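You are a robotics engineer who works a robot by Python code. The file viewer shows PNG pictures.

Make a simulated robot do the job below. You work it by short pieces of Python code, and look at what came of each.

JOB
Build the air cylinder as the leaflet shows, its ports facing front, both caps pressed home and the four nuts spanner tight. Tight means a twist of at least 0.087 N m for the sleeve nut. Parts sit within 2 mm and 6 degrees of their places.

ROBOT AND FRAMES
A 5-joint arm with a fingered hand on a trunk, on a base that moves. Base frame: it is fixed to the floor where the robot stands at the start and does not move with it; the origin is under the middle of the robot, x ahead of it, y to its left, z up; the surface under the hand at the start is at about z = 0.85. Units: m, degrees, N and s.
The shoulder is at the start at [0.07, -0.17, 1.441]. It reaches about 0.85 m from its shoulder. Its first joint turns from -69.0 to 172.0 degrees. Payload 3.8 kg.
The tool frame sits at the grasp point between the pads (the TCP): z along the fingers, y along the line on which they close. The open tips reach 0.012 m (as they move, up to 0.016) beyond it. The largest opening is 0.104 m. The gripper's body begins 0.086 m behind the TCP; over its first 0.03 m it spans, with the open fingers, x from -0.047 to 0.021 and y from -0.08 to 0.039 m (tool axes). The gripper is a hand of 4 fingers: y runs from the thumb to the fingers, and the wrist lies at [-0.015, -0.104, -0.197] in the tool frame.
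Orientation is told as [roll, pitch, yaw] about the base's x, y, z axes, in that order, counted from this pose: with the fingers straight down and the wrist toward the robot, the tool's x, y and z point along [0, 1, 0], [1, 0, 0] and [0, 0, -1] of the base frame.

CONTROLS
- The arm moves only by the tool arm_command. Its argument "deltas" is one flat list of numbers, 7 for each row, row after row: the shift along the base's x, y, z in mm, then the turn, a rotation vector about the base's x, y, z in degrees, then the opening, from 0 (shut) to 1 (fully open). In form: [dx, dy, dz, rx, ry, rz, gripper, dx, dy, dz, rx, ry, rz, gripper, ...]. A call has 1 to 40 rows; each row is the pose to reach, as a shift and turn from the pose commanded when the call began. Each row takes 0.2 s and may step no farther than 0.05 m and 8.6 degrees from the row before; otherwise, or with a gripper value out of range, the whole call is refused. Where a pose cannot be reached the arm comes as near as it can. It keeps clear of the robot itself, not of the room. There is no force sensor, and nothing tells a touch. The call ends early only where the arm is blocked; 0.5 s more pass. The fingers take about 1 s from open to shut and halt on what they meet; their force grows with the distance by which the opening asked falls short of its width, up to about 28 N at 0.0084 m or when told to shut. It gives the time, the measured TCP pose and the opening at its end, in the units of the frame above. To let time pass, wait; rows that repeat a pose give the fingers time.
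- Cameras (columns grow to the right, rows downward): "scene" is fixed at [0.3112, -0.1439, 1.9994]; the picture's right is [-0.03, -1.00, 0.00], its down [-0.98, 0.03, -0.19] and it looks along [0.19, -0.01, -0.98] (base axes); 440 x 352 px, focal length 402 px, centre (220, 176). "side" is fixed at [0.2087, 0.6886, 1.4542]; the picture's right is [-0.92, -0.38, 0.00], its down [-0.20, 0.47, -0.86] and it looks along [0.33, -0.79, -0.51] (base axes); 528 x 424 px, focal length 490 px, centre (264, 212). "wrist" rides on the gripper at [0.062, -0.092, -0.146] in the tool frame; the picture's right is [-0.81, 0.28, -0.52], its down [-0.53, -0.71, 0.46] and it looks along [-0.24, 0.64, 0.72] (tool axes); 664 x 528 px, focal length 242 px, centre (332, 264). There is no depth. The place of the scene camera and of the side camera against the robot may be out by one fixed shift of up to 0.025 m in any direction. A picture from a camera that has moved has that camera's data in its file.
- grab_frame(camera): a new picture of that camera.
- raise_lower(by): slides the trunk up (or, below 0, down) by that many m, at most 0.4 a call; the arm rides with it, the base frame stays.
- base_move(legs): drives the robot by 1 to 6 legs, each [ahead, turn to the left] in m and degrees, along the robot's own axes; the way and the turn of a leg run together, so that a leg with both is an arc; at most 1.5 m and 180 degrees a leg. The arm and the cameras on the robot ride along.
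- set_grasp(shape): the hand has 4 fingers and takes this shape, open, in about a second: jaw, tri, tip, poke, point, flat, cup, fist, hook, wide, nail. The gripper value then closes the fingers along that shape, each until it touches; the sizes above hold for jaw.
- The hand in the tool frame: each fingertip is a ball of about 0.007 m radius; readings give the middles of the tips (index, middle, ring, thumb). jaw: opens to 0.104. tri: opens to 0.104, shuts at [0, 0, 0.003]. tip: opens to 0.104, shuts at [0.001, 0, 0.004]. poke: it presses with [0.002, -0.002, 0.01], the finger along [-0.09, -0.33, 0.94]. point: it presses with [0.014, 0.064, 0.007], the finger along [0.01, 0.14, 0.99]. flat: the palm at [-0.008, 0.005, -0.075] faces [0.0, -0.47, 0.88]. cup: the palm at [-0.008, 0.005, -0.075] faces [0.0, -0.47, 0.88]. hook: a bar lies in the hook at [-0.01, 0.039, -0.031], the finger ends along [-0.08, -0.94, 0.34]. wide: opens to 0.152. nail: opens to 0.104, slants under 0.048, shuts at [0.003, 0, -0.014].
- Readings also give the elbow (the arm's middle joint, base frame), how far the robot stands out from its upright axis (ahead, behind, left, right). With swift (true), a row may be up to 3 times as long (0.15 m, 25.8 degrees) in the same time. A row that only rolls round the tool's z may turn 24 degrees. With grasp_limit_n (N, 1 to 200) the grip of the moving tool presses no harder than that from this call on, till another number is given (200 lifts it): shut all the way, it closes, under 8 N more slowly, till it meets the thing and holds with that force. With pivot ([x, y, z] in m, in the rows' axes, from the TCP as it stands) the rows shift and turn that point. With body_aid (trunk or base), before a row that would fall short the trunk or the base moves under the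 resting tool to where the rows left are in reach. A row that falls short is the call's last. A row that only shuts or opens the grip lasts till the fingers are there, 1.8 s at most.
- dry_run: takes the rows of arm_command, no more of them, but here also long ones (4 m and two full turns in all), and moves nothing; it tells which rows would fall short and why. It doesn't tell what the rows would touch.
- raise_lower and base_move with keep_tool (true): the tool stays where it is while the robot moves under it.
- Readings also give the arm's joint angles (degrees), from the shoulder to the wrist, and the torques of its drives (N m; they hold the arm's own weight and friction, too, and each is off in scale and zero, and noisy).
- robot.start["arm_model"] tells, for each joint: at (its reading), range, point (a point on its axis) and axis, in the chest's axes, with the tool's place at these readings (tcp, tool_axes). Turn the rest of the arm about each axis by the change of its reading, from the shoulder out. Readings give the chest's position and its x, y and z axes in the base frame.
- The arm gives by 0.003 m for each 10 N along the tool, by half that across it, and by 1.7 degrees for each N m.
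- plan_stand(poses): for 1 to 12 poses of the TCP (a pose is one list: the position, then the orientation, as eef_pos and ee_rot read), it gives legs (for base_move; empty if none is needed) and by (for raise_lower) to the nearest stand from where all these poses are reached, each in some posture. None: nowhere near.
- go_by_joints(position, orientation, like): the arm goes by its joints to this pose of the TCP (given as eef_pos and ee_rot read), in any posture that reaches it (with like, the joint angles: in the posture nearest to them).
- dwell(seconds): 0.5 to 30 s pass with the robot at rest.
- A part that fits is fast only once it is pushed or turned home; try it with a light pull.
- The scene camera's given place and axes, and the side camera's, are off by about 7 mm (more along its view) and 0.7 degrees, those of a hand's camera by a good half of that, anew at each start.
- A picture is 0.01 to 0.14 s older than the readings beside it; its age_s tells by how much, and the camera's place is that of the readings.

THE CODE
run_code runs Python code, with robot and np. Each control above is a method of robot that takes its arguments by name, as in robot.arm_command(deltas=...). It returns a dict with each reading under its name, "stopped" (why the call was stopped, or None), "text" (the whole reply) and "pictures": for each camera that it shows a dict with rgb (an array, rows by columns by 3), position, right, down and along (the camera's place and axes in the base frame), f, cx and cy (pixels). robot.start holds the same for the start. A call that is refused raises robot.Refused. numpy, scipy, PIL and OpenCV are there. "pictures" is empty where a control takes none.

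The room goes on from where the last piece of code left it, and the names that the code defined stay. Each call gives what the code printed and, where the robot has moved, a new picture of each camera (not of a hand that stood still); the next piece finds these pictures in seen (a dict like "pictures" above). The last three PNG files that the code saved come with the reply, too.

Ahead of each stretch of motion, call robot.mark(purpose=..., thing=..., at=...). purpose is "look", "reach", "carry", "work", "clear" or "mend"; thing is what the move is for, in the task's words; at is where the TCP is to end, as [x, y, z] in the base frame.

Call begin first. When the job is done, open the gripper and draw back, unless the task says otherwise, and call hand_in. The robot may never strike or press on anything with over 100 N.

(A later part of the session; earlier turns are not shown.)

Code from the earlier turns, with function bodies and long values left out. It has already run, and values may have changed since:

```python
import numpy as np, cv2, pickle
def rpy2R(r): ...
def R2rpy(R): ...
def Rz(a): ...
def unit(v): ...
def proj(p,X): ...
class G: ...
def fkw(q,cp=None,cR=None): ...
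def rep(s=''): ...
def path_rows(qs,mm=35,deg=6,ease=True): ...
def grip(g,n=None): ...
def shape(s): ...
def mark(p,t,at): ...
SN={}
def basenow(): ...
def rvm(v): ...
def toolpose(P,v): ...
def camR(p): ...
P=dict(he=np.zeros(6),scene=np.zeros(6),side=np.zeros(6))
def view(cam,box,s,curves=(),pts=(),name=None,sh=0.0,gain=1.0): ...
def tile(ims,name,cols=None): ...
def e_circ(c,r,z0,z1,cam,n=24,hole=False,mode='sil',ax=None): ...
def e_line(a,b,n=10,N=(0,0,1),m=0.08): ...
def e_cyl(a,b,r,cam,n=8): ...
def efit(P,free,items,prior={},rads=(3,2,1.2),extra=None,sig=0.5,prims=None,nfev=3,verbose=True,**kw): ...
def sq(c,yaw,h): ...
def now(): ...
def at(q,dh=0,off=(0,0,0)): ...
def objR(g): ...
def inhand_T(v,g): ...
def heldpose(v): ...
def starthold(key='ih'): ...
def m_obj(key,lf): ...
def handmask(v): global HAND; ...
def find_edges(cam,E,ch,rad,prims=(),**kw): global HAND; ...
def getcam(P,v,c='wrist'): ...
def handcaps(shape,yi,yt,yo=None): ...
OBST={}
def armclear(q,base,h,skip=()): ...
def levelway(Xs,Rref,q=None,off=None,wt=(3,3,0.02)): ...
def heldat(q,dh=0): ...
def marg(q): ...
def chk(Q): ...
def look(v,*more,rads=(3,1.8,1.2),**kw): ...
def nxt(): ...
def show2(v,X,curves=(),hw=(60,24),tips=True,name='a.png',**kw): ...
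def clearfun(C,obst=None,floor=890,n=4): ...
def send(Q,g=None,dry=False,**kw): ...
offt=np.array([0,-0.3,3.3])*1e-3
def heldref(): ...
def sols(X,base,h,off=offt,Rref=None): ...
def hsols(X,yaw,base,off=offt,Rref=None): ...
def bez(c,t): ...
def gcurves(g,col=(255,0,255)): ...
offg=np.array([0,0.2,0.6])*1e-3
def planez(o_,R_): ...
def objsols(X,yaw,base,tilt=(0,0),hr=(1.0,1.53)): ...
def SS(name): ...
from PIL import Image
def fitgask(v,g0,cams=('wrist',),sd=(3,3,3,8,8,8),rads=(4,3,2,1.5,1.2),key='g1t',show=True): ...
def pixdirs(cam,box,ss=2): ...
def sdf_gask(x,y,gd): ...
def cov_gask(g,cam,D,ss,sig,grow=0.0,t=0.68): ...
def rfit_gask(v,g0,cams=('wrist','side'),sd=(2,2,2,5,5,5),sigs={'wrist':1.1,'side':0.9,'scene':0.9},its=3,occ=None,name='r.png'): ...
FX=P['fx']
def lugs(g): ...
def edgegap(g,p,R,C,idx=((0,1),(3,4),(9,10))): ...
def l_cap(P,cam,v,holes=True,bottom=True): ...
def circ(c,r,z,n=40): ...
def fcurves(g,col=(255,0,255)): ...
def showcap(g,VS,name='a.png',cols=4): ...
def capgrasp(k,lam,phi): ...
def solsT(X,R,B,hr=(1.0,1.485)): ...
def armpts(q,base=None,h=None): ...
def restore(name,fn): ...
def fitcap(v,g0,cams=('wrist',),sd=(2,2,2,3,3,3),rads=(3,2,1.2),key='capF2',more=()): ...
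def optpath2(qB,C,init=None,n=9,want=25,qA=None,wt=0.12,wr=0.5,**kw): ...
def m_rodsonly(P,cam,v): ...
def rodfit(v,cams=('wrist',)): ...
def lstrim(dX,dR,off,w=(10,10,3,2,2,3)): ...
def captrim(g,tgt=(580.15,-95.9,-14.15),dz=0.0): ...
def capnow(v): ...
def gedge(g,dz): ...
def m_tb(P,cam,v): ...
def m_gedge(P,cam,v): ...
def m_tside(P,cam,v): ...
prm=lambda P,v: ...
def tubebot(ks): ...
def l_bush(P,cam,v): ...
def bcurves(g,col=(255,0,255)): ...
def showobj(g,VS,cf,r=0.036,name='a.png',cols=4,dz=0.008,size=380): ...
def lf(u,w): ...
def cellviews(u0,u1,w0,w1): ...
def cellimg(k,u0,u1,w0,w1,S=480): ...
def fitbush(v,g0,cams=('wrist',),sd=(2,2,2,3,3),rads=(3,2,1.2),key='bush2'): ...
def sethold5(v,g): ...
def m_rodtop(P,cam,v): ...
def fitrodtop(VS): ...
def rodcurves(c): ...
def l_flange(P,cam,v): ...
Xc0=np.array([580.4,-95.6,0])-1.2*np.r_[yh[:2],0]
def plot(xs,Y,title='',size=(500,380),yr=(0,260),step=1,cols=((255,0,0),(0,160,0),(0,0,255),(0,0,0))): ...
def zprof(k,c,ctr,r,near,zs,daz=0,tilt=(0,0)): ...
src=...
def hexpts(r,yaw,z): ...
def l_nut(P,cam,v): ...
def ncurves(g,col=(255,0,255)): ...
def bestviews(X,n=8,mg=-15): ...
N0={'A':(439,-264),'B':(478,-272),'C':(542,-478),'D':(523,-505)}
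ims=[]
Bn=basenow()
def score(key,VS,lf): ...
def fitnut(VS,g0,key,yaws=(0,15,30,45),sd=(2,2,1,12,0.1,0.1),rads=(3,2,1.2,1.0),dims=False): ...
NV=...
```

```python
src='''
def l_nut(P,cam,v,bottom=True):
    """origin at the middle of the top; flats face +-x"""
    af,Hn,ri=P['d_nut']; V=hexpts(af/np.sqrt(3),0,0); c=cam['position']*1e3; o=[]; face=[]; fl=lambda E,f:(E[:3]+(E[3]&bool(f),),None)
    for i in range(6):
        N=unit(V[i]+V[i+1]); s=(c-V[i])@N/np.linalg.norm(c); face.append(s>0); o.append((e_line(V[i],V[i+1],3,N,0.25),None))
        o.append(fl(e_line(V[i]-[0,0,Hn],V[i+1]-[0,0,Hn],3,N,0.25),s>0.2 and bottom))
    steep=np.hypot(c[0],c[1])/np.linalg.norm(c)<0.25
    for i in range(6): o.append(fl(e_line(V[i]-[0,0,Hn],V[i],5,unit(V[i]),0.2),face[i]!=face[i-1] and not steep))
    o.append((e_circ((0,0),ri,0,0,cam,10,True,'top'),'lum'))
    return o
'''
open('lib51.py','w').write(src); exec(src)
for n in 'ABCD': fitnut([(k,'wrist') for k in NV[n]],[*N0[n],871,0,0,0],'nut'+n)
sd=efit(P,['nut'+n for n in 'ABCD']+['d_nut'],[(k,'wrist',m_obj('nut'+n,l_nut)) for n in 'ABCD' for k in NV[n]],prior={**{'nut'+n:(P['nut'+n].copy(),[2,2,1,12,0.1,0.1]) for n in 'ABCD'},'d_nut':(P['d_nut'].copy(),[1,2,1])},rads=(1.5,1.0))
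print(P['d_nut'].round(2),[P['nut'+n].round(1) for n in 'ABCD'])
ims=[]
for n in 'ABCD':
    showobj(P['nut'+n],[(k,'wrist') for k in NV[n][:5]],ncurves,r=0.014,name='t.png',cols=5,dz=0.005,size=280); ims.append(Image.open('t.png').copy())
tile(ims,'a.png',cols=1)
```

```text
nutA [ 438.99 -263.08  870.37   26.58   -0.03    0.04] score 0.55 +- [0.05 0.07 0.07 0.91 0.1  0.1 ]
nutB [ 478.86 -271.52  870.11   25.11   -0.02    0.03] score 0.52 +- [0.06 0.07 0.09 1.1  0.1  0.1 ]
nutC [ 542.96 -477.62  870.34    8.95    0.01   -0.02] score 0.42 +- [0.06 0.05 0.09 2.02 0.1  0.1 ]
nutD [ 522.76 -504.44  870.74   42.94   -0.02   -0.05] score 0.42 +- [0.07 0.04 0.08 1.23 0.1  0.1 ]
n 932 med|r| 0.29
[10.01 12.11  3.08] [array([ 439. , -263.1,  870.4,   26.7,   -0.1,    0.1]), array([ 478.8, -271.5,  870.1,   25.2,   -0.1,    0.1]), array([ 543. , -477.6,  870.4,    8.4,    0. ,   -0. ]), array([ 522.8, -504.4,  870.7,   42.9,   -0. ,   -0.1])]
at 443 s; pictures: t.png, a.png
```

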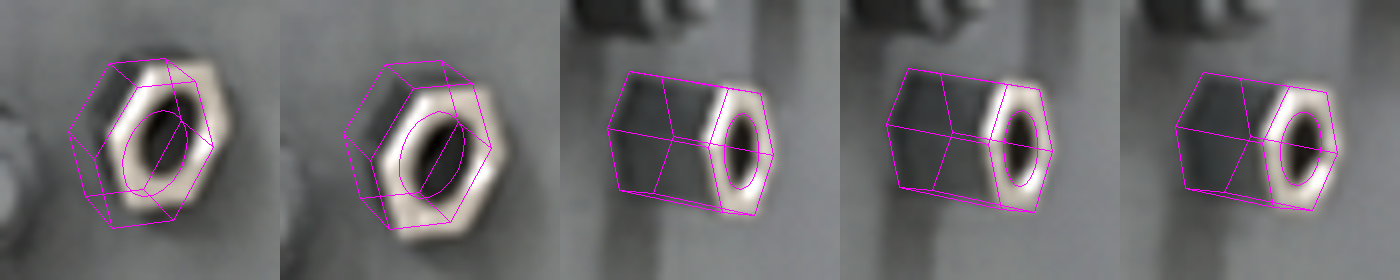

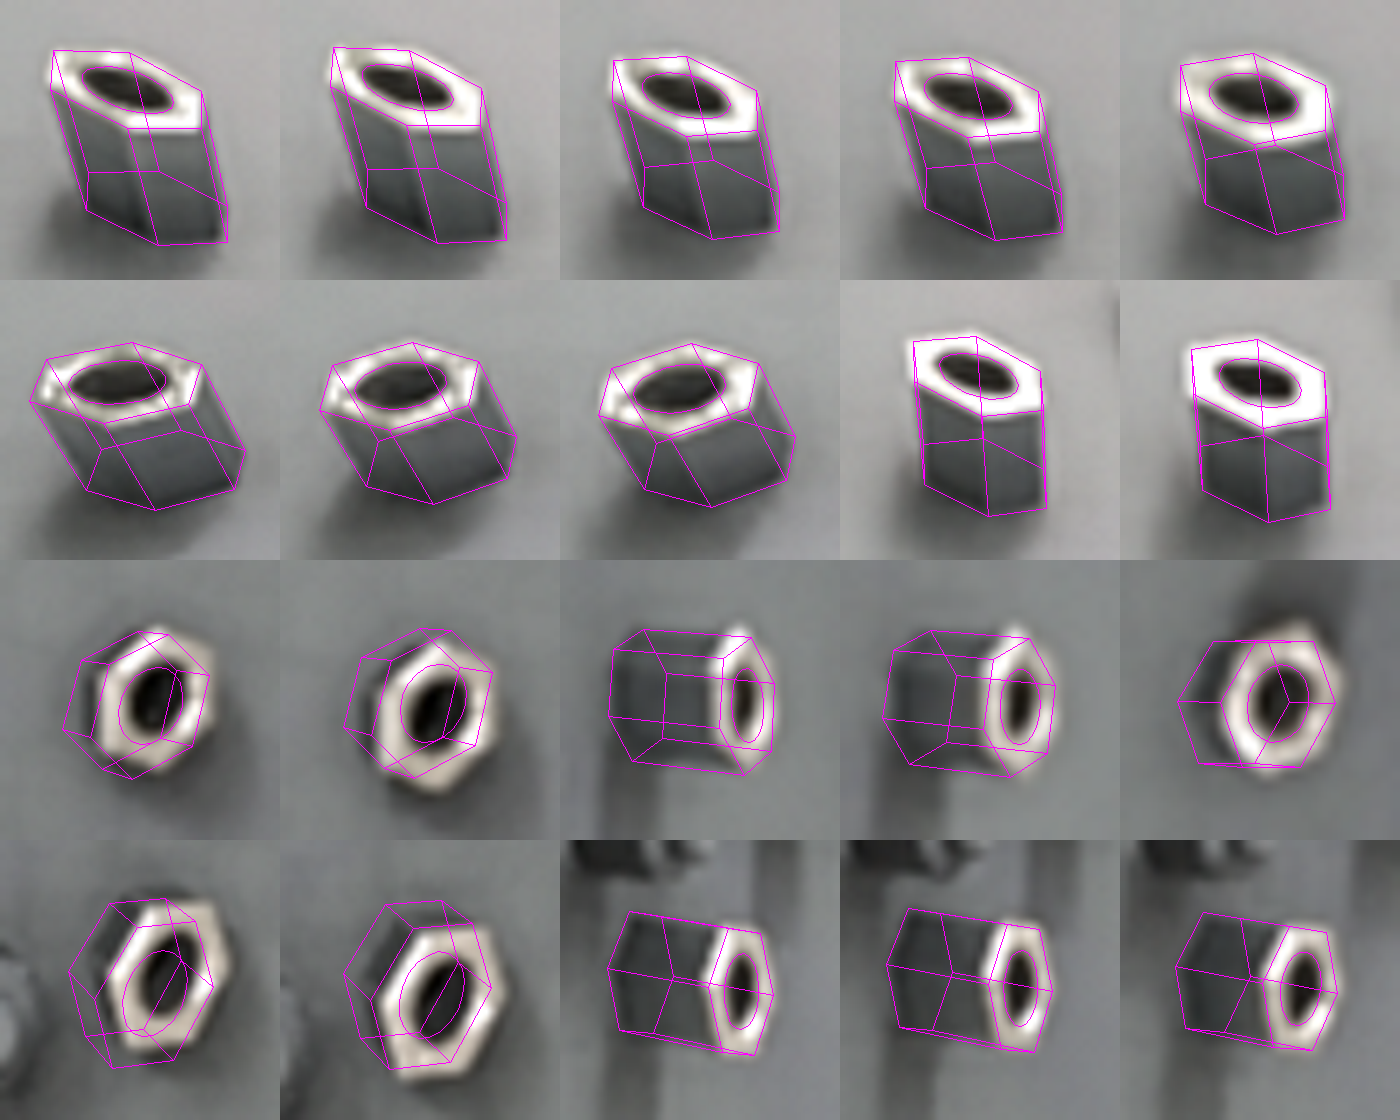

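```python
G.dp=np.array([0.5,-1.0,2.0])*1e-3; G.dR=np.eye(3); print(offg)
offp=np.array([0.5,-0.7,3.5])*1e-3
XA=np.array([439.0,-263.1,867.3])
print(hsols(XA,-93.3,basenow(),off=offp), sols(XA,basenow(),G.hc,off=offp))
qB=[q for y,q in sols(XA+[0,0,38],basenow(),G.hc,off=offp) if y<-30][0]
up=levelway([Xc0+[0,0,z] for z in(1030,1048,1062)],now()[1],off=offt)
Ct=handcaps('tri',20,-20)
W=up+optpath2(qB,Ct,want=25,n=8,qA=up[-1],floor=880,wr=0.5)
Q=path_rows(W,mm=36,deg=7.5); ok=chk(Q); cf=clearfun(Ct,floor=850); cs=[cf(q).min() for q in Q]; ac=[armclear(q,basenow(),G.hc) for q in Q]; print(ok)
for q,c_,a_ in zip(Q,cs,ac): print(q.round(0),(at(q,0,offt)*1e3).round(0),R2rpy(fkw(q)[1]).round(0),'%.0f'%c_,'%.0f'%marg(q),a_)
print(OBST)
```

```text
[0.     0.0002 0.0006]
[(np.float64(1.4257234128622278), array([ -20.487 ,   29.6119,  102.8954, -105.3395,  129.69  ]))] [(np.float64(-96.88203367566993), array([ -18.7202,   28.2776,   98.854 , -104.4789,  131.7981])), (np.float64(23.820769673750323), array([-49.369 ,  50.1706,  99.7509, -15.8015,  56.1994]))]
True
[ -4.  29. 120. -92.  55.] [ 579.  -95. 1028.] [  0.   0. -15.] 6 23 (84, 'wrist', 'cage')
[  -0.   30.  123. -100.   56.] [ 580.  -95. 1058.] [  0.   0. -18.] 11 15 (114, 'wrist', 'cage')
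[  -1.   34.  127. -106.   63.] [ 574. -120. 1079.] [ -0.  -2. -25.] 32 9 (135, 'wrist', 'cage')
[  -4.   37.  128. -109.   72.] [ 563. -143. 1077.] [ -0.  -2. -32.] 46 6 (135, 'wrist', 'cage')
[  -7.   38.  128. -111.   80.] [ 548. -162. 1062.] [ -0.  -1. -40.] 58 4 (126, 'wrist', 'cage')
[ -11.   38.  126. -111.   88.] [ 532. -179. 1040.] [ -0.  -0. -47.] 56 4 (113, 'wrist', 'cage')
[ -14.   38.  124. -111.   95.] [ 516. -196. 1016.] [ -0.   0. -55.] 66 4 (102, 'wrist', 'cage')
[ -17.   37.  122. -111.  102.] [ 499. -212.  992.] [ -1.   1. -62.] 83 4 (81, 'cam', 'cage')
[ -19.   36.  118. -110.  110.] [ 481. -229.  966.] [ -1.   1. -69.] 81 5 (60, 'cam', 'cage')
[ -22.   34.  115. -108.  117.] [ 463. -245.  940.] [ -1.   1. -77.] 75 7 (47, 'cam', 'cage')
[ -23.   33.  111. -107.  123.] [ 447. -258.  918.] [ -0.   0. -83.] 60 8 (49, 'cam', 'cage')
[ -24.   32.  110. -106.  126.] [ 439. -265.  908.] [  0.  -0. -86.] 50 9 (53, 'cam', 'cage')
{'cage': (580, -96, 35, 1047), 'tubeF': (580.3, -95.9, 41, 1002)}
at 443 s; pictures: scene, wrist, side
```

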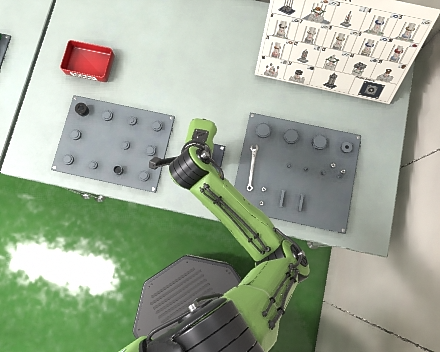

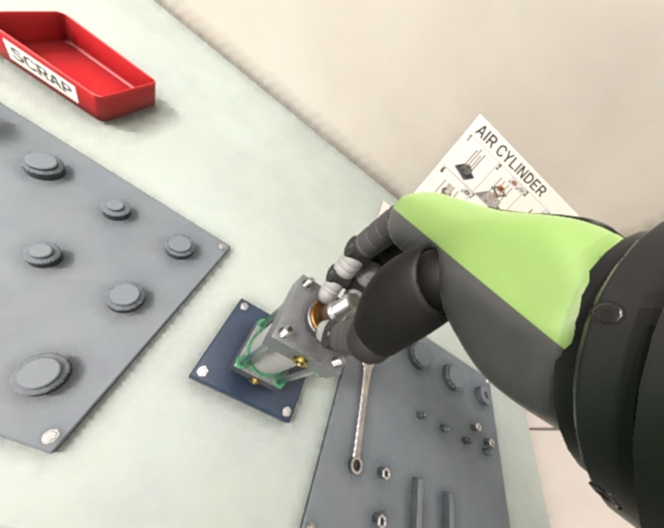

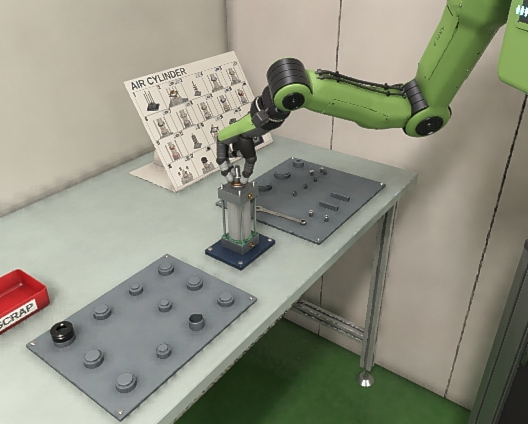

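```python
mark('clear','bush',[0.58,-0.095,1.06])
gs=np.r_[0.30,np.linspace(0.34,0.7,len(Q)-1)]
robot.mark(purpose='reach',thing='nut',at=[float(x) for x in XA*1e-3])
send(Q,list(gs)); shape('tip'); rep()
v=look(nxt())
gn=fitnut([(v,'wrist')],P['nutA'],'nut2',yaws=(0,),sd=(2,2,0.4,5,0.1,0.1))
p,R=toolpose(P,v); print('mid',(p+R@offp)*1e3,R2rpy(R))
show2(v,gn[:3],ncurves(gn),hw=(60,30))
gb=P['bush2']=np.array([580.8,-95.4,1014,0,0]); s=efit(P,['bush2'],[(v,c,m_obj('bush2',l_flange)) for c in('side','scene')],prior={'bush2':(P['bush2'].copy(),[0.6,0.6,3,1,1])},rads=(2,1.2)); print(P['bush2'].round(2))
```

```text
t447.1 p [ 0.4381 -0.2659  0.912 ] rpy [ -0.5  -0.1 -85.9] w0.0981 h1.4400 base [ 0.0284 -0.0216 31.8   ] | meas-model mm [-0.6 -1.9  3.1] deg [-0.1  0.5 -0.1]
n 97 med|r| 0.07
s219 [ 0.23 -0.36 -0.36  0.03  0.   -0.04] +- [0.17 0.09 0.26 0.05 0.06 0.03]
corr mm [-0.58 -1.25  3.1 ] deg [-0.13  0.41 -0.05]
nut2 [ 439.28 -263.02  870.43   24.57   -0.07    0.08] score 0.68 +- [0.15 0.23 0.39 2.45 0.1  0.1 ]
mid [ 438.5458 -264.5251  908.5186] [ -0.4134  -0.1182 -85.8991]
n 72 med|r| 0.15
[ 580.19  -95.4  1015.9    -0.48    0.09]
at 447 s; pictures: scene, wrist, side, a.png
```

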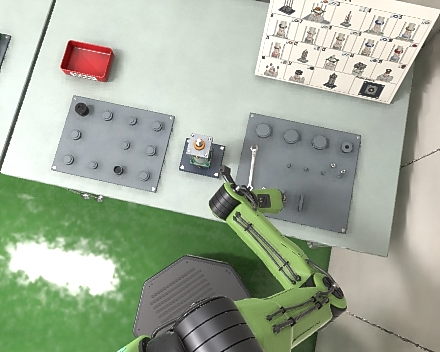

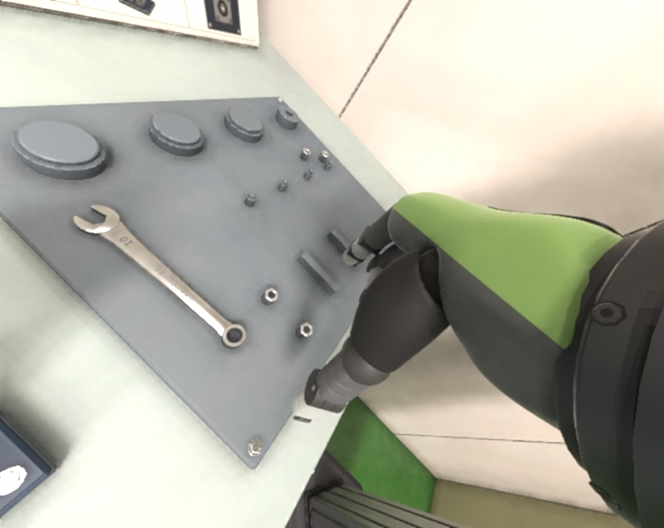

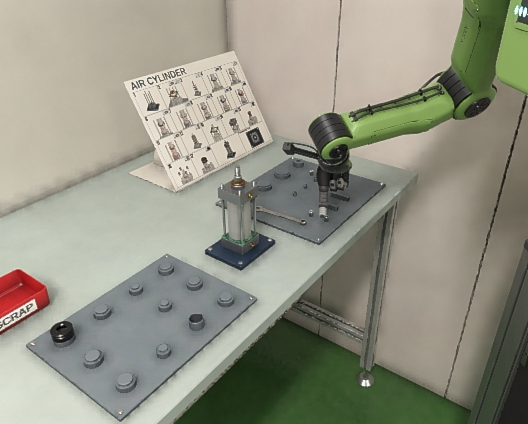

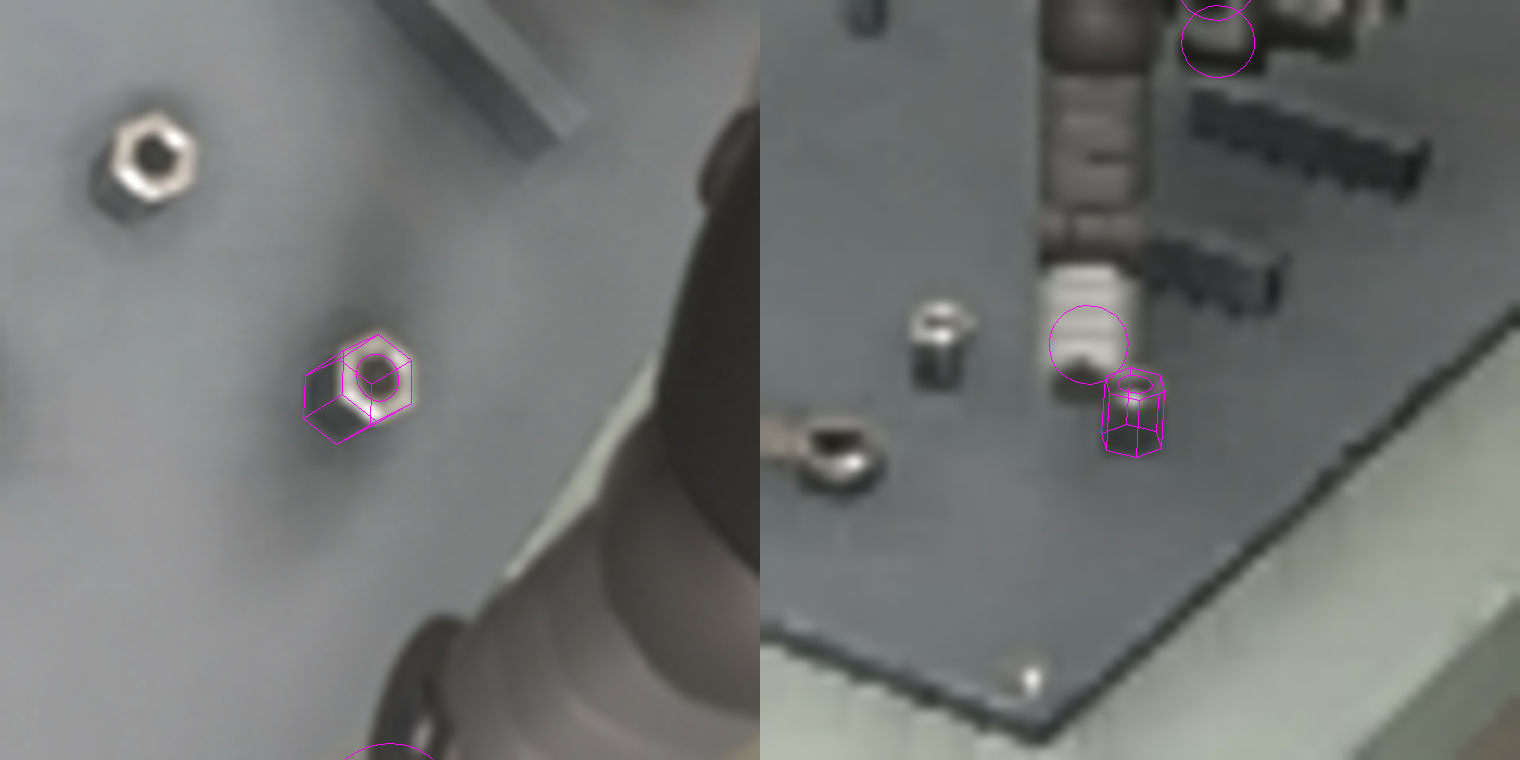

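```python
XA=np.array([439.2,-263.05,867.6])
W=levelway([XA+[0,0,z] for z in(30,18,8,2.5,0)],rpy2R([0,0,-92]),off=offp); Q=np.array(W)
for q in Q: print((at(q,0,offp)*1e3).round(1),R2rpy(G.dR@fkw(q)[1]).round(1))
send(Q,[0.75,0.52,0.32,0.22,0.22]); rep(); print(G.tips*1e3)
v=look(nxt())
gn=fitnut([(v,'wrist')],P['nutA'],'nut2',yaws=(0,),sd=(2,2,0.4,5,0.1,0.1))
p,R=toolpose(P,v); print('mid',(p+R@offp)*1e3,R2rpy(R),'nut in tool',inhand_T(v,gn)[0]*1e3)
show2(v,gn[:3],ncurves(gn),hw=(45,22))
ims=[]
for k in('s216',v):
    cam=getcam(P,k,'side'); u=proj(cam,np.array([580,-95,1012])*1e-3); ims.append(view(cam,(u[0]-20,u[1]-16,u[0]+20,u[1]+16),18,sh=0.5))
tile(ims,'b.png')
```

```text
[ 439.2 -263.1  897.6] [  0.   -0.  -90.3]
[ 439.2 -263.1  885.6] [  0.   -0.  -93.7]
[ 439.2 -263.1  875.6] [  0.   -0.  -96.2]
[ 439.2 -263.1  870.1] [  0.   -0.  -97.5]
[ 439.2 -263.1  867.6] [  0.   -0.  -98.1]
 t450.8 p [ 0.4391 -0.263   0.8695] rpy [ -0.2   0.  -97.9] w0.0300 h1.4400 base [ 0.0284 -0.0216 31.8   ] | meas-model mm [-0.1 -0.6  1.5] deg [-0.1  0.6  0.1]
[[  1.2  18.1   2.4]
 [ -9.3  -3.6 -49.6]
 [-24.4  -7.1 -56.5]
 [  0.1 -16.8   2.5]]
n 84 med|r| 0.06
s220 [-0.21 -0.04  0.29 -0.04 -0.02  0.04] +- [0.18 0.07 0.23 0.05 0.06 0.04]
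corr mm [-0.27 -0.34  2.08] deg [-0.08  0.55  0.18]
nut2 [ 439.32 -262.72  870.37   25.03   -0.06    0.08] score 0.48 +- [0.23 0.26 0.39 3.05 0.1  0.1 ]
mid [ 439.4788 -262.1338  866.571 ] [ -0.1466   0.0367 -97.8645] nut in tool [ 0.4142 -0.1006 -0.3007]
at 451 s; pictures: scene, wrist, side, a.png, b.png
```

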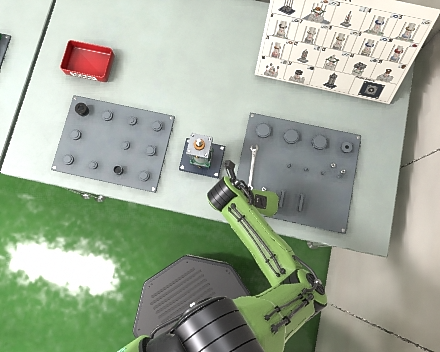

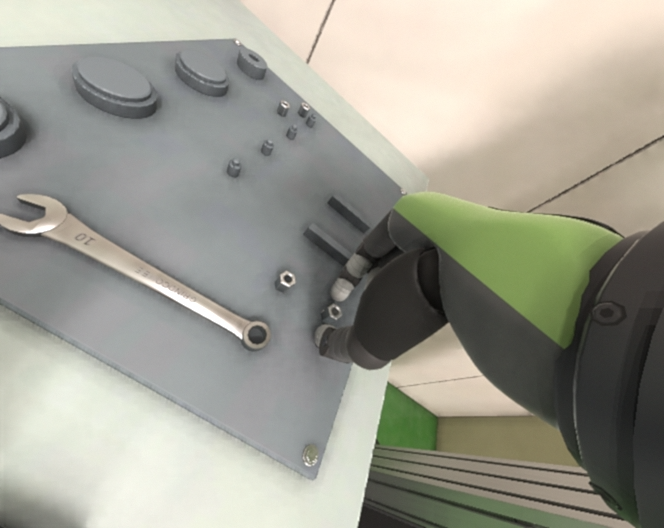

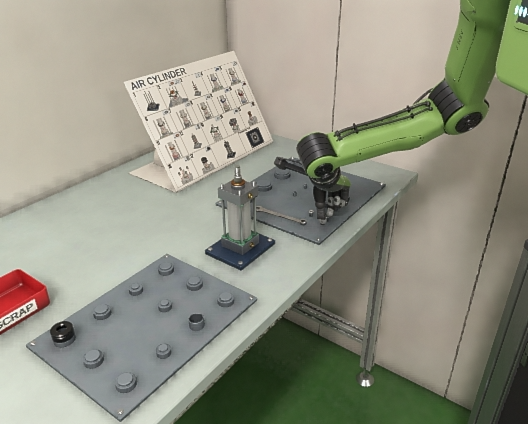

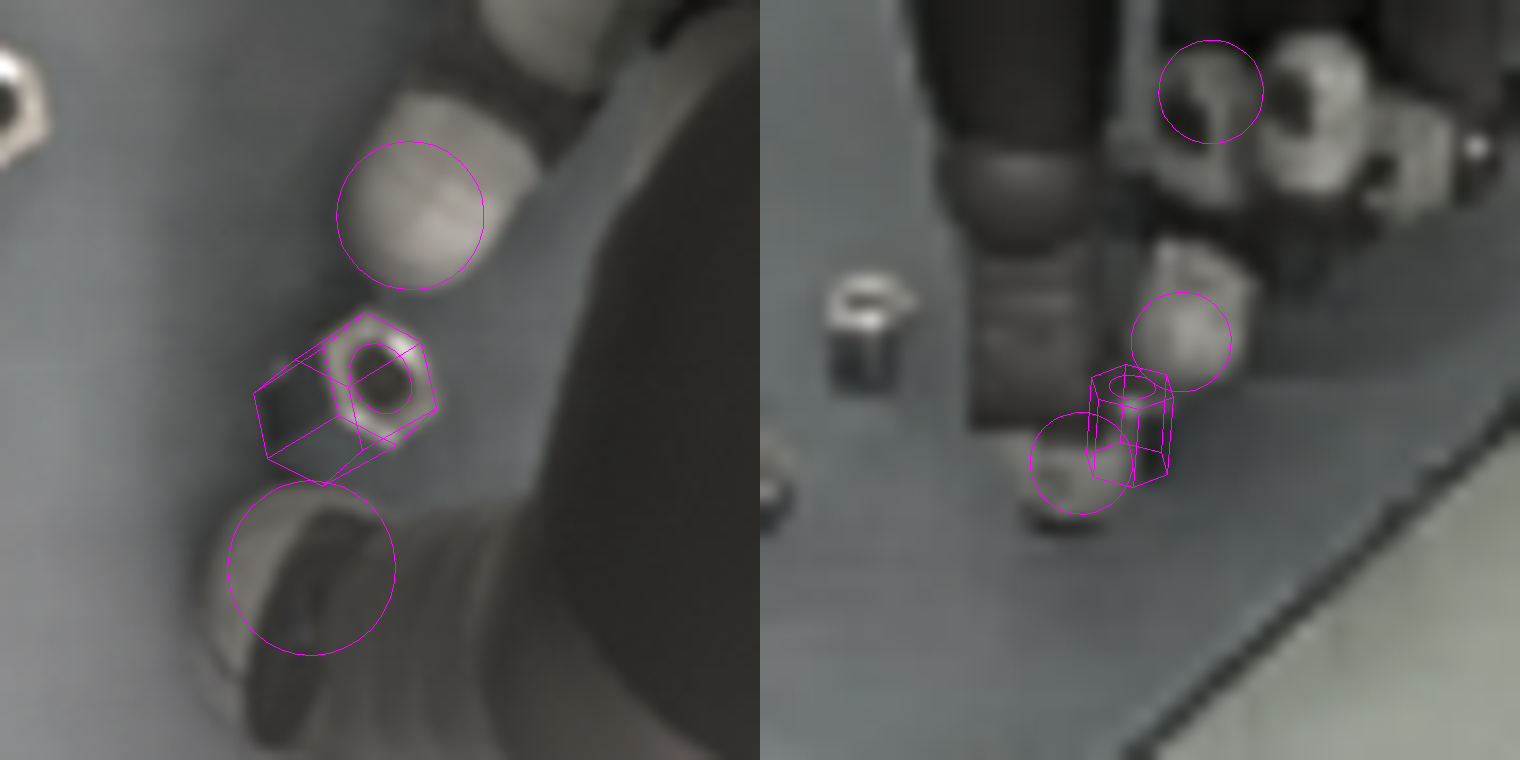

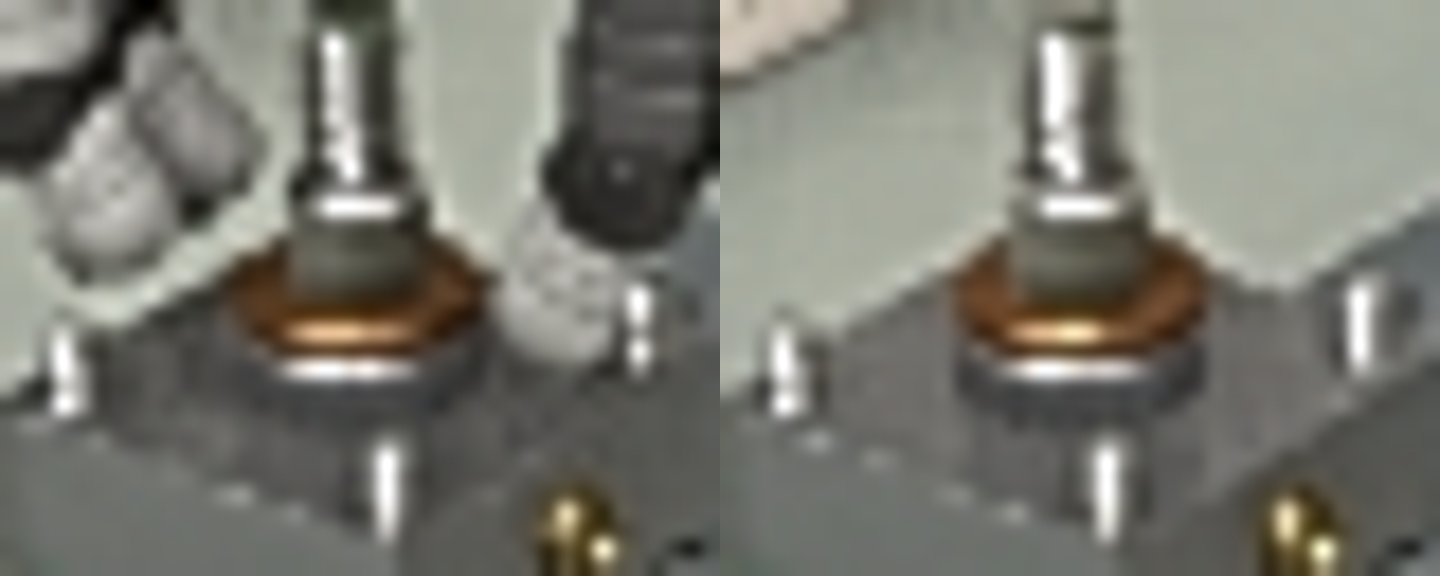

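```python
grip(0.0,5); rep(); print(G.tips*1e3)
X0=at(G.q,0,offp)*1e3
W=levelway([X0+[0,0,z] for z in(6,15,25)],now()[1],off=offp)
mark('carry','nut',at(W[-1])); send(np.array(W)); rep()
v=look(nxt())
G.ho=np.array([0.4,-0.4,-0.3])*1e-3; G.hR=rpy2R([0,0,0]).T@np.eye(3); starthold()
g0=heldpose(v); print(g0)
gn=fitnut([(v,'wrist')],g0,'nut2',yaws=(0,),sd=(1,1,1,4,5,5))
print('nut in tool',inhand_T(v,gn)[0]*1e3,inhand_T(v,gn)[1][:,2])
show2(v,gn[:3],ncurves(gn),hw=(36,18),tips=False)
```

```text
t451.7 p [ 0.4391 -0.2629  0.8697] rpy [ -0.1   0.1 -97.7] w0.0126 h1.4400 base [ 0.0284 -0.0216 31.8   ] | meas-model mm [-0.1 -0.5  1.7] deg [-0.   0.5  0.3]
[[  1.   13.    4.6]
 [ -8.8  -3.7 -48.4]
 [-24.4  -7.1 -56.5]
 [ -0.3 -12.3   2.5]]
 t452.8 p [ 0.4391 -0.2639  0.895 ] rpy [  0.3   0.3 -91.7] w0.0127 h1.4400 base [ 0.0284 -0.0216 31.8   ] | meas-model mm [-0.1 -1.4  2. ] deg [0.2 0.1 0. ]
n 96 med|r| 0.07
s221 [ 0.11 -0.34  0.21 -0.05  0.01  0.  ] +- [0.18 0.08 0.25 0.05 0.06 0.04]
corr mm [-0.45 -1.08  1.99] deg [0.06 0.16 0.05]
[ 439.165  -263.1803  895.273   -91.7037    0.1828   -0.2436]
nut2 [ 439.39 -263.62  895.46  -91.91   -2.36    0.12] score 0.16 +- [0.38 0.57 0.83 3.68 2.96 2.02]
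nut in tool [ 0.6375  0.0315 -0.4837] [ 0.0049 -0.0446 -0.999 ]
at 453 s; pictures: scene, wrist, side, a.png
```

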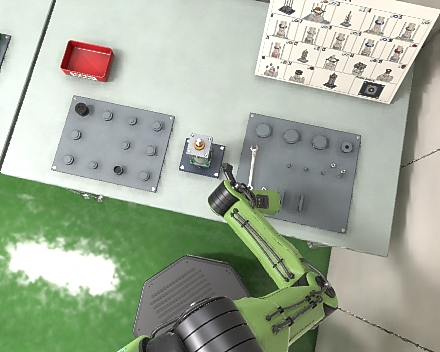

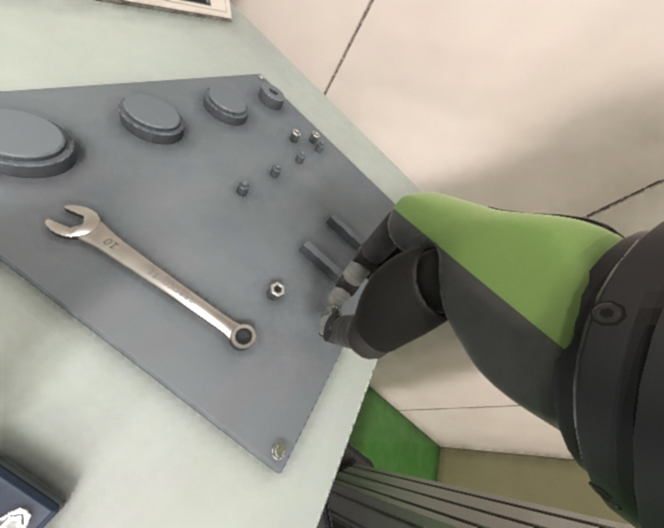

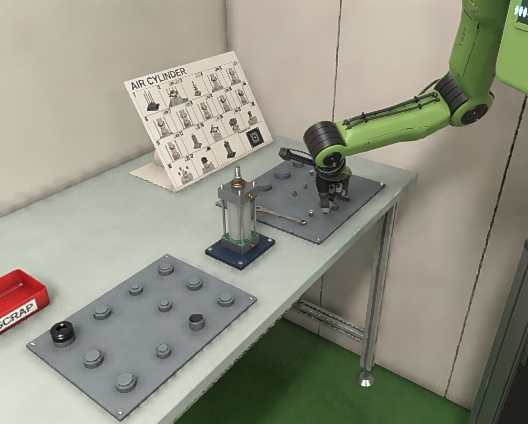

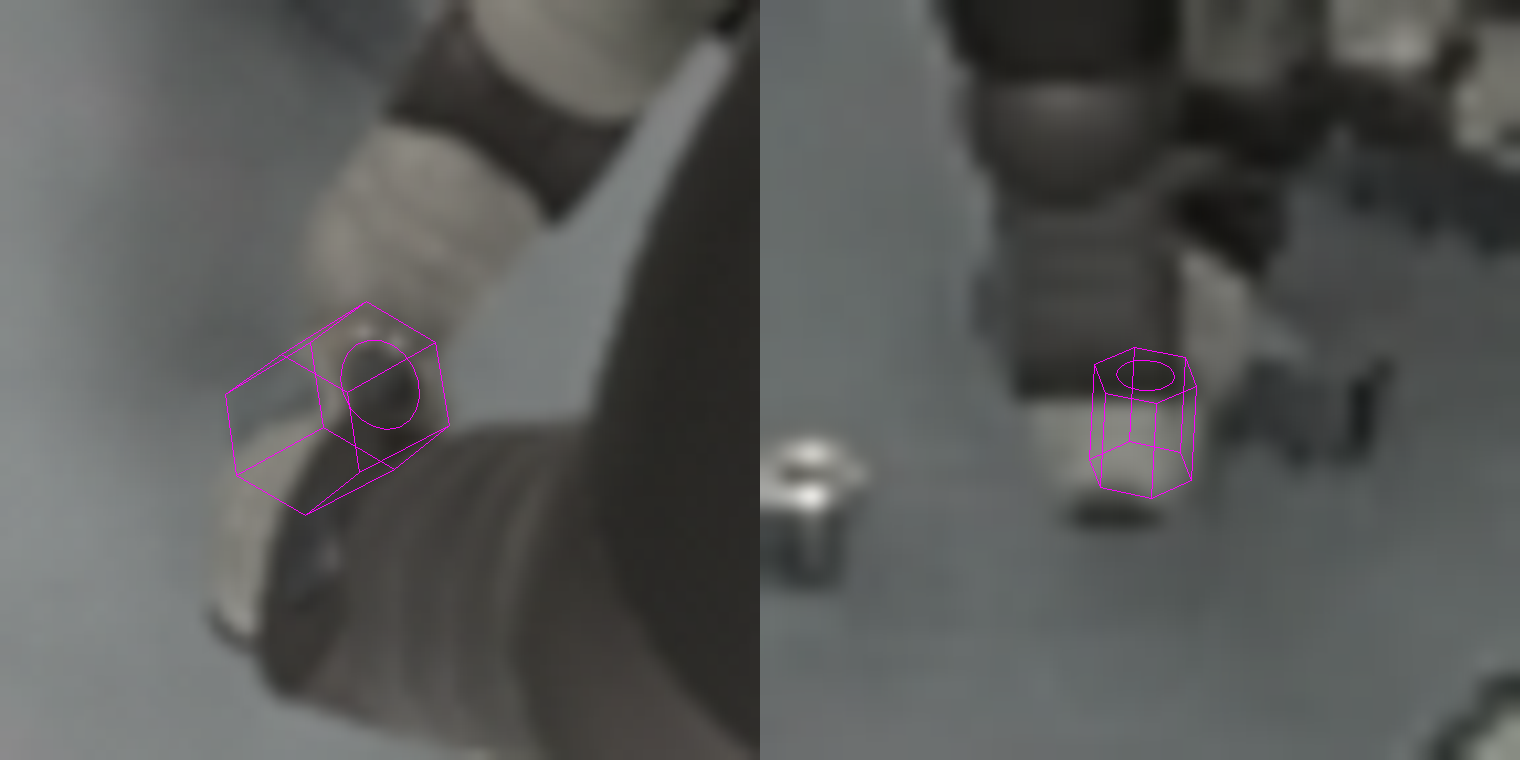

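```python
RODS=dict(zip(('RL','FL','FR','RR'),sq(FX,FX[2],22.45))); print(RODS)
def topobst(nuts={}):
    return [(*RODS[k],5.8 if k in nuts else 2.9,nuts.get(k,1009.7)) for k in RODS]+[(580.3,-95.8,7.9,1025.5),(580.3,-95.8,5.9,1046.5),(580.8,-95.3,14,1014.2),(580.8,-95.3,41,1002)]
NUTS={}
G.ho=np.array([0.5,-0.2,-0.4])*1e-3
G.dp=np.array([0.4,-1.0,2.2])*1e-3; G.dR=rvm(np.array([-0.15,0.05,0.1]))
XT=np.r_[RODS['FR'],1026.0]; Rref=heldref()
sB=sols(XT,basenow(),G.hc,off=G.ho,Rref=Rref); print(sB)
Wend=levelway([XT+[-2,-3,8],XT],Rz(sB[0][0])@Rref,q=sB[0][1]); print([heldat(q).round(1) for q in Wend])
Cn=handcaps('tip',12,-12.5)+[(np.array([0.5,0,5.]),np.array([0.5,0,6.5]),5.8)]
W=optpath2(Wend[0],Cn,want=18,n=7,floor=880,wr=0.6,obst=topobst())+[Wend[1]]
Q=path_rows(W,mm=32,deg=7.5); ok=chk(Q); cf=clearfun(Cn,obst=topobst(),floor=850,n=6); cs=[cf(q).min() for q in Q]; ac=[armclear(q,basenow(),G.hc)[0] for q in Q]
for q,c_,a_ in zip(Q,cs,ac): print(q.round(0),np.round(heldat(q),0),'%.1f'%c_,cf(q).argmin()//6,'%.0f'%marg(q),a_)
if ok and min(cs)>2.5 and min(ac)>20:
    mark('carry','nut',at(Wend[1])); send(Q); rep()
    v=look(nxt()); g0=heldpose(v); print(g0)
    rodc=lambda k:[(circ0(RODS[k],2.8,z)*1e-3,(0,255,255)) for z in(1002,1009.7)]
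    show2(v,g0[:3]-[0,0,10],ncurves(g0)+rodc('FR'),hw=(36,16),tips=False); show2(v,g0[:3]-[0,0,10],[],hw=(36,16),tips=False,name='b.png')
```

```text
{'RL': array([607.5049, -79.4808]), 'FL': array([563.9531, -68.5604]), 'FR': array([ 553.0328, -112.1122]), 'RR': array([ 596.5845, -123.0325])}
[(np.float64(-16.849561103704254), array([ -9.3535,  31.8964, 124.1511, -92.5483,  60.0352]))]
[array([ 551. , -115.1, 1034. ,    0. ,  -18.3]), array([ 553. , -112.1, 1026. ,    0. ,  -16.3])]
[ -21.   31.  106. -106.  126.] [ 445. -259.  902.    0.  -89.] 39.5 18 9 41
[ -21.   32.  109. -106.  121.] [ 456. -249.  916.    1.  -83.] 53.6 18 9 36
[ -20.   33.  112. -106.  114.] [ 468. -238.  933.    2.  -76.] 64.0 17 9 35
[ -19.   34.  115. -106.  108.] [ 479. -226.  950.    3.  -68.] 68.5 17 9 44
[ -18.   35.  118. -106.  101.] [ 490. -213.  966.    4.  -61.] 79.0 17 9 57
[ -17.   35.  120. -106.   95.] [ 500. -200.  982.    4.  -54.] 76.9 11 9 73
[ -16.   36.  122. -105.   88.] [ 509. -187.  997.    4.  -47.] 65.8 10 10 89
[ -15.   36.  124. -103.   82.] [ 519. -173. 1010.    3.  -39.] 52.3 9 12 94
[ -13.   36.  126. -101.   75.] [ 528. -157. 1022.    2.  -32.] 35.6 0 14 98
[-11.  34. 126. -98.  68.] [ 540. -138. 1030.    2.  -25.] 21.5 0 17 98
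[ -9.  32. 125. -95.  62.] [ 551. -117. 1034.    0.  -19.] 12.0 18 19 97
[-10.  32. 124. -92.  60.] [ 553. -112. 1026.    0.  -16.] 3.6 18 20 88
 t455.5 p [ 0.5536 -0.113   1.0257] rpy [ -0.1   0.1 -16.2] w0.0127 h1.4400 base [ 0.0284 -0.0216 31.8   ] | meas-model mm [ 0.9 -1.4  2.3] deg [-0.2  0.2  0.2]
n 218 med|r| 0.10
s222 [-0.59 -0.31 -0.36 -0.07  0.03 -0.08] +- [0.2  0.12 0.15 0.03 0.06 0.02]
corr mm [ 0.53 -1.51  2.16] deg [-0.33  0.24  0.13]
[ 553.1619 -112.6182 1025.9545  -16.2315   -0.1813    0.194 ]
at 456 s; pictures: scene, wrist, side, a.png, b.png
```

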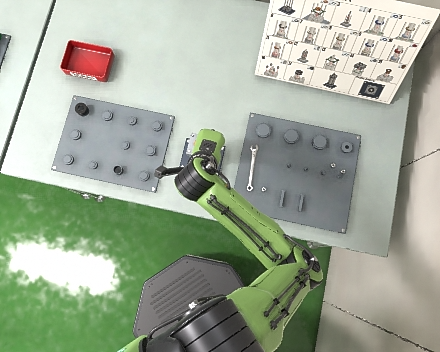

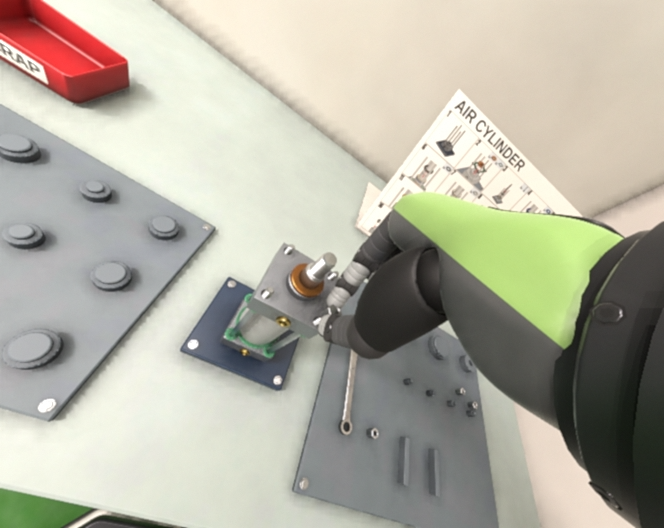

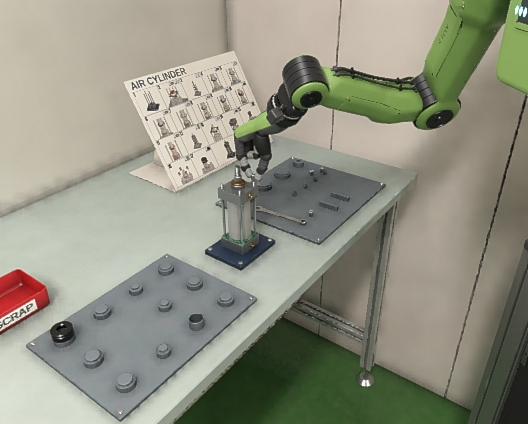

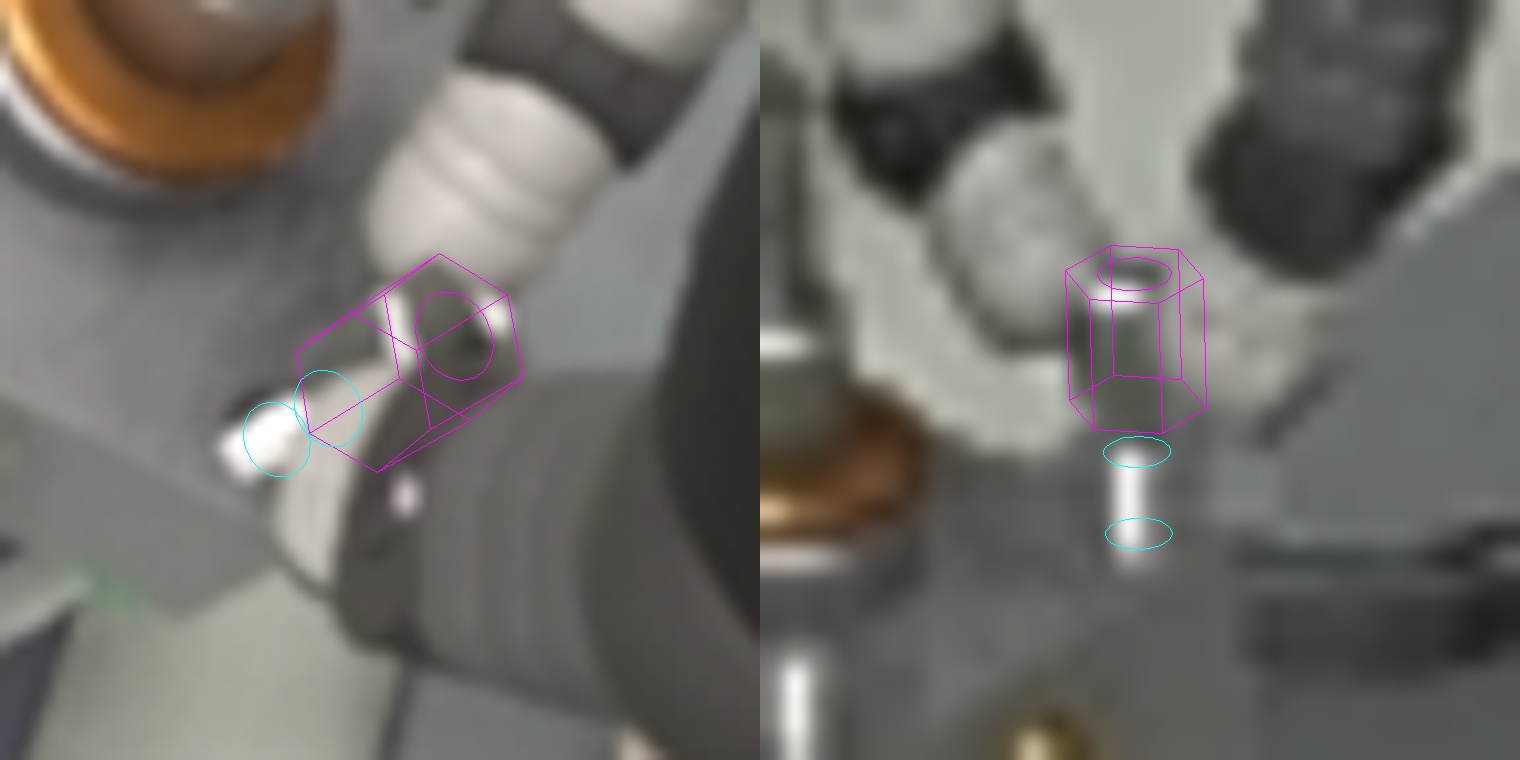

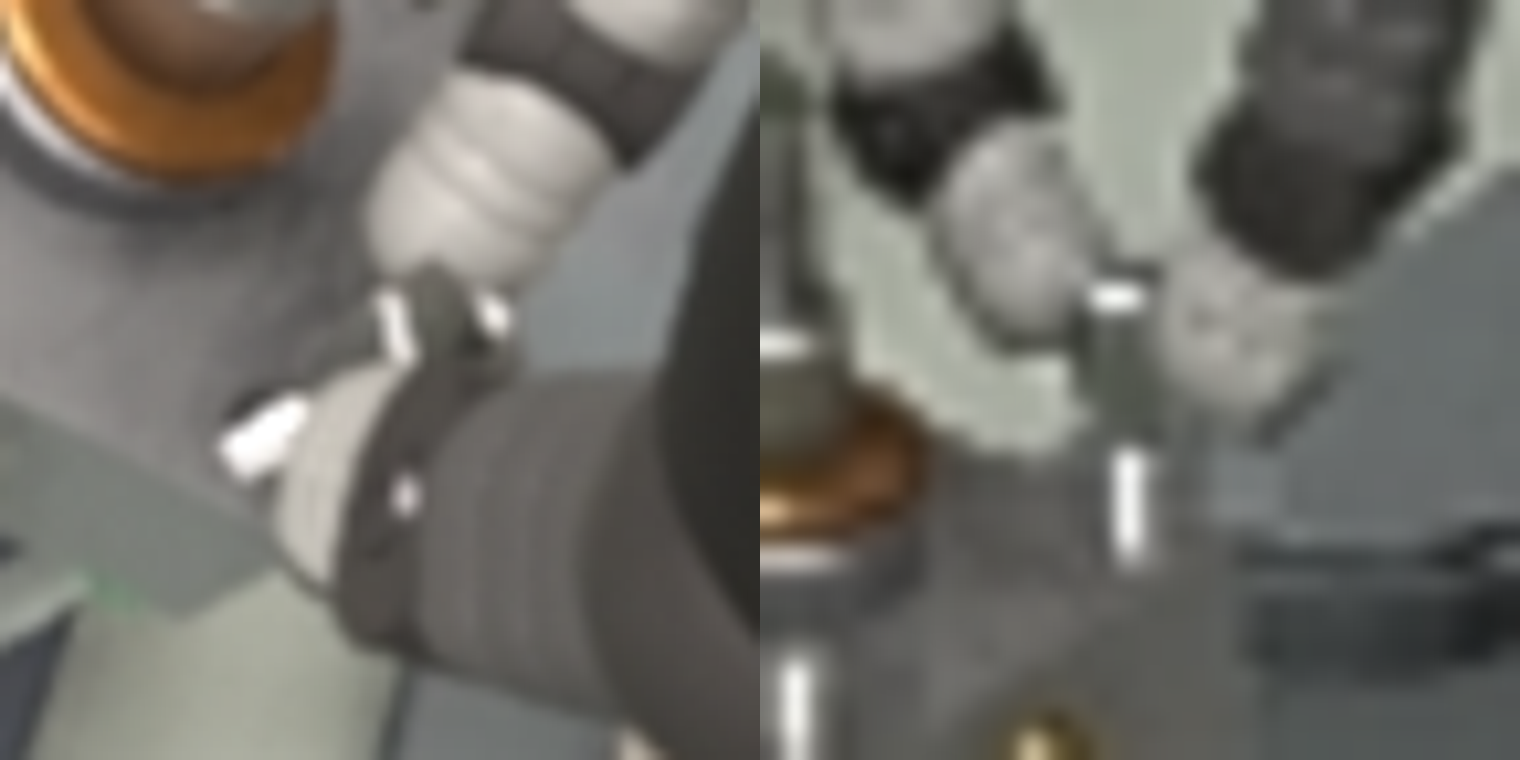

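```python
gn=fitnut([(v,'wrist'),(v,'side')],g0,'nut2',yaws=(0,),sd=(0.6,0.6,0.6,4,2,2),rads=(1.5,1.0))
print('nut in tool',inhand_T(v,gn)[0]*1e3,inhand_T(v,gn)[1][:,2])
def m_fixrod(P,cam,v):
    return [(e_cyl([*P['rod1'],z0],[*P['rod1'],z1],2.7,cam,10),None) for z0,z1 in((895,935),(935,972))]
P['rod1']=RODS['FR'].copy(); s=efit(P,['rod1'],[(k,c,m_fixrod) for k,c in((v,'side'),('s205','wrist'),('s204','wrist'),('s193','wrist'),('s216','wrist'),('s218','wrist'))],prior={'rod1':(RODS['FR'].copy(),[1,1])},rads=(1.5,1.2),prims=lambda P,v:[('b',580.8,-95.3,-14.1,29,29,980,1002)]); print(P['rod1'],s,RODS['FR'])
```

```text
nut2 [ 553.03 -112.58 1025.69  -14.62   -0.18    1.46] score 0.27 +- [0.3  0.34 0.32 3.26 1.63 1.66]
nut in tool [ 0.5009 -0.3357 -0.1345] [ 0.0061  0.0212 -0.9998]
n 216 med|r| 0.20
[ 552.9423 -112.1011] {'rod1': array([0.0535, 0.0416])} [ 553.0328 -112.1122]
at 456 s; pictures: none, as the robot has not moved
```

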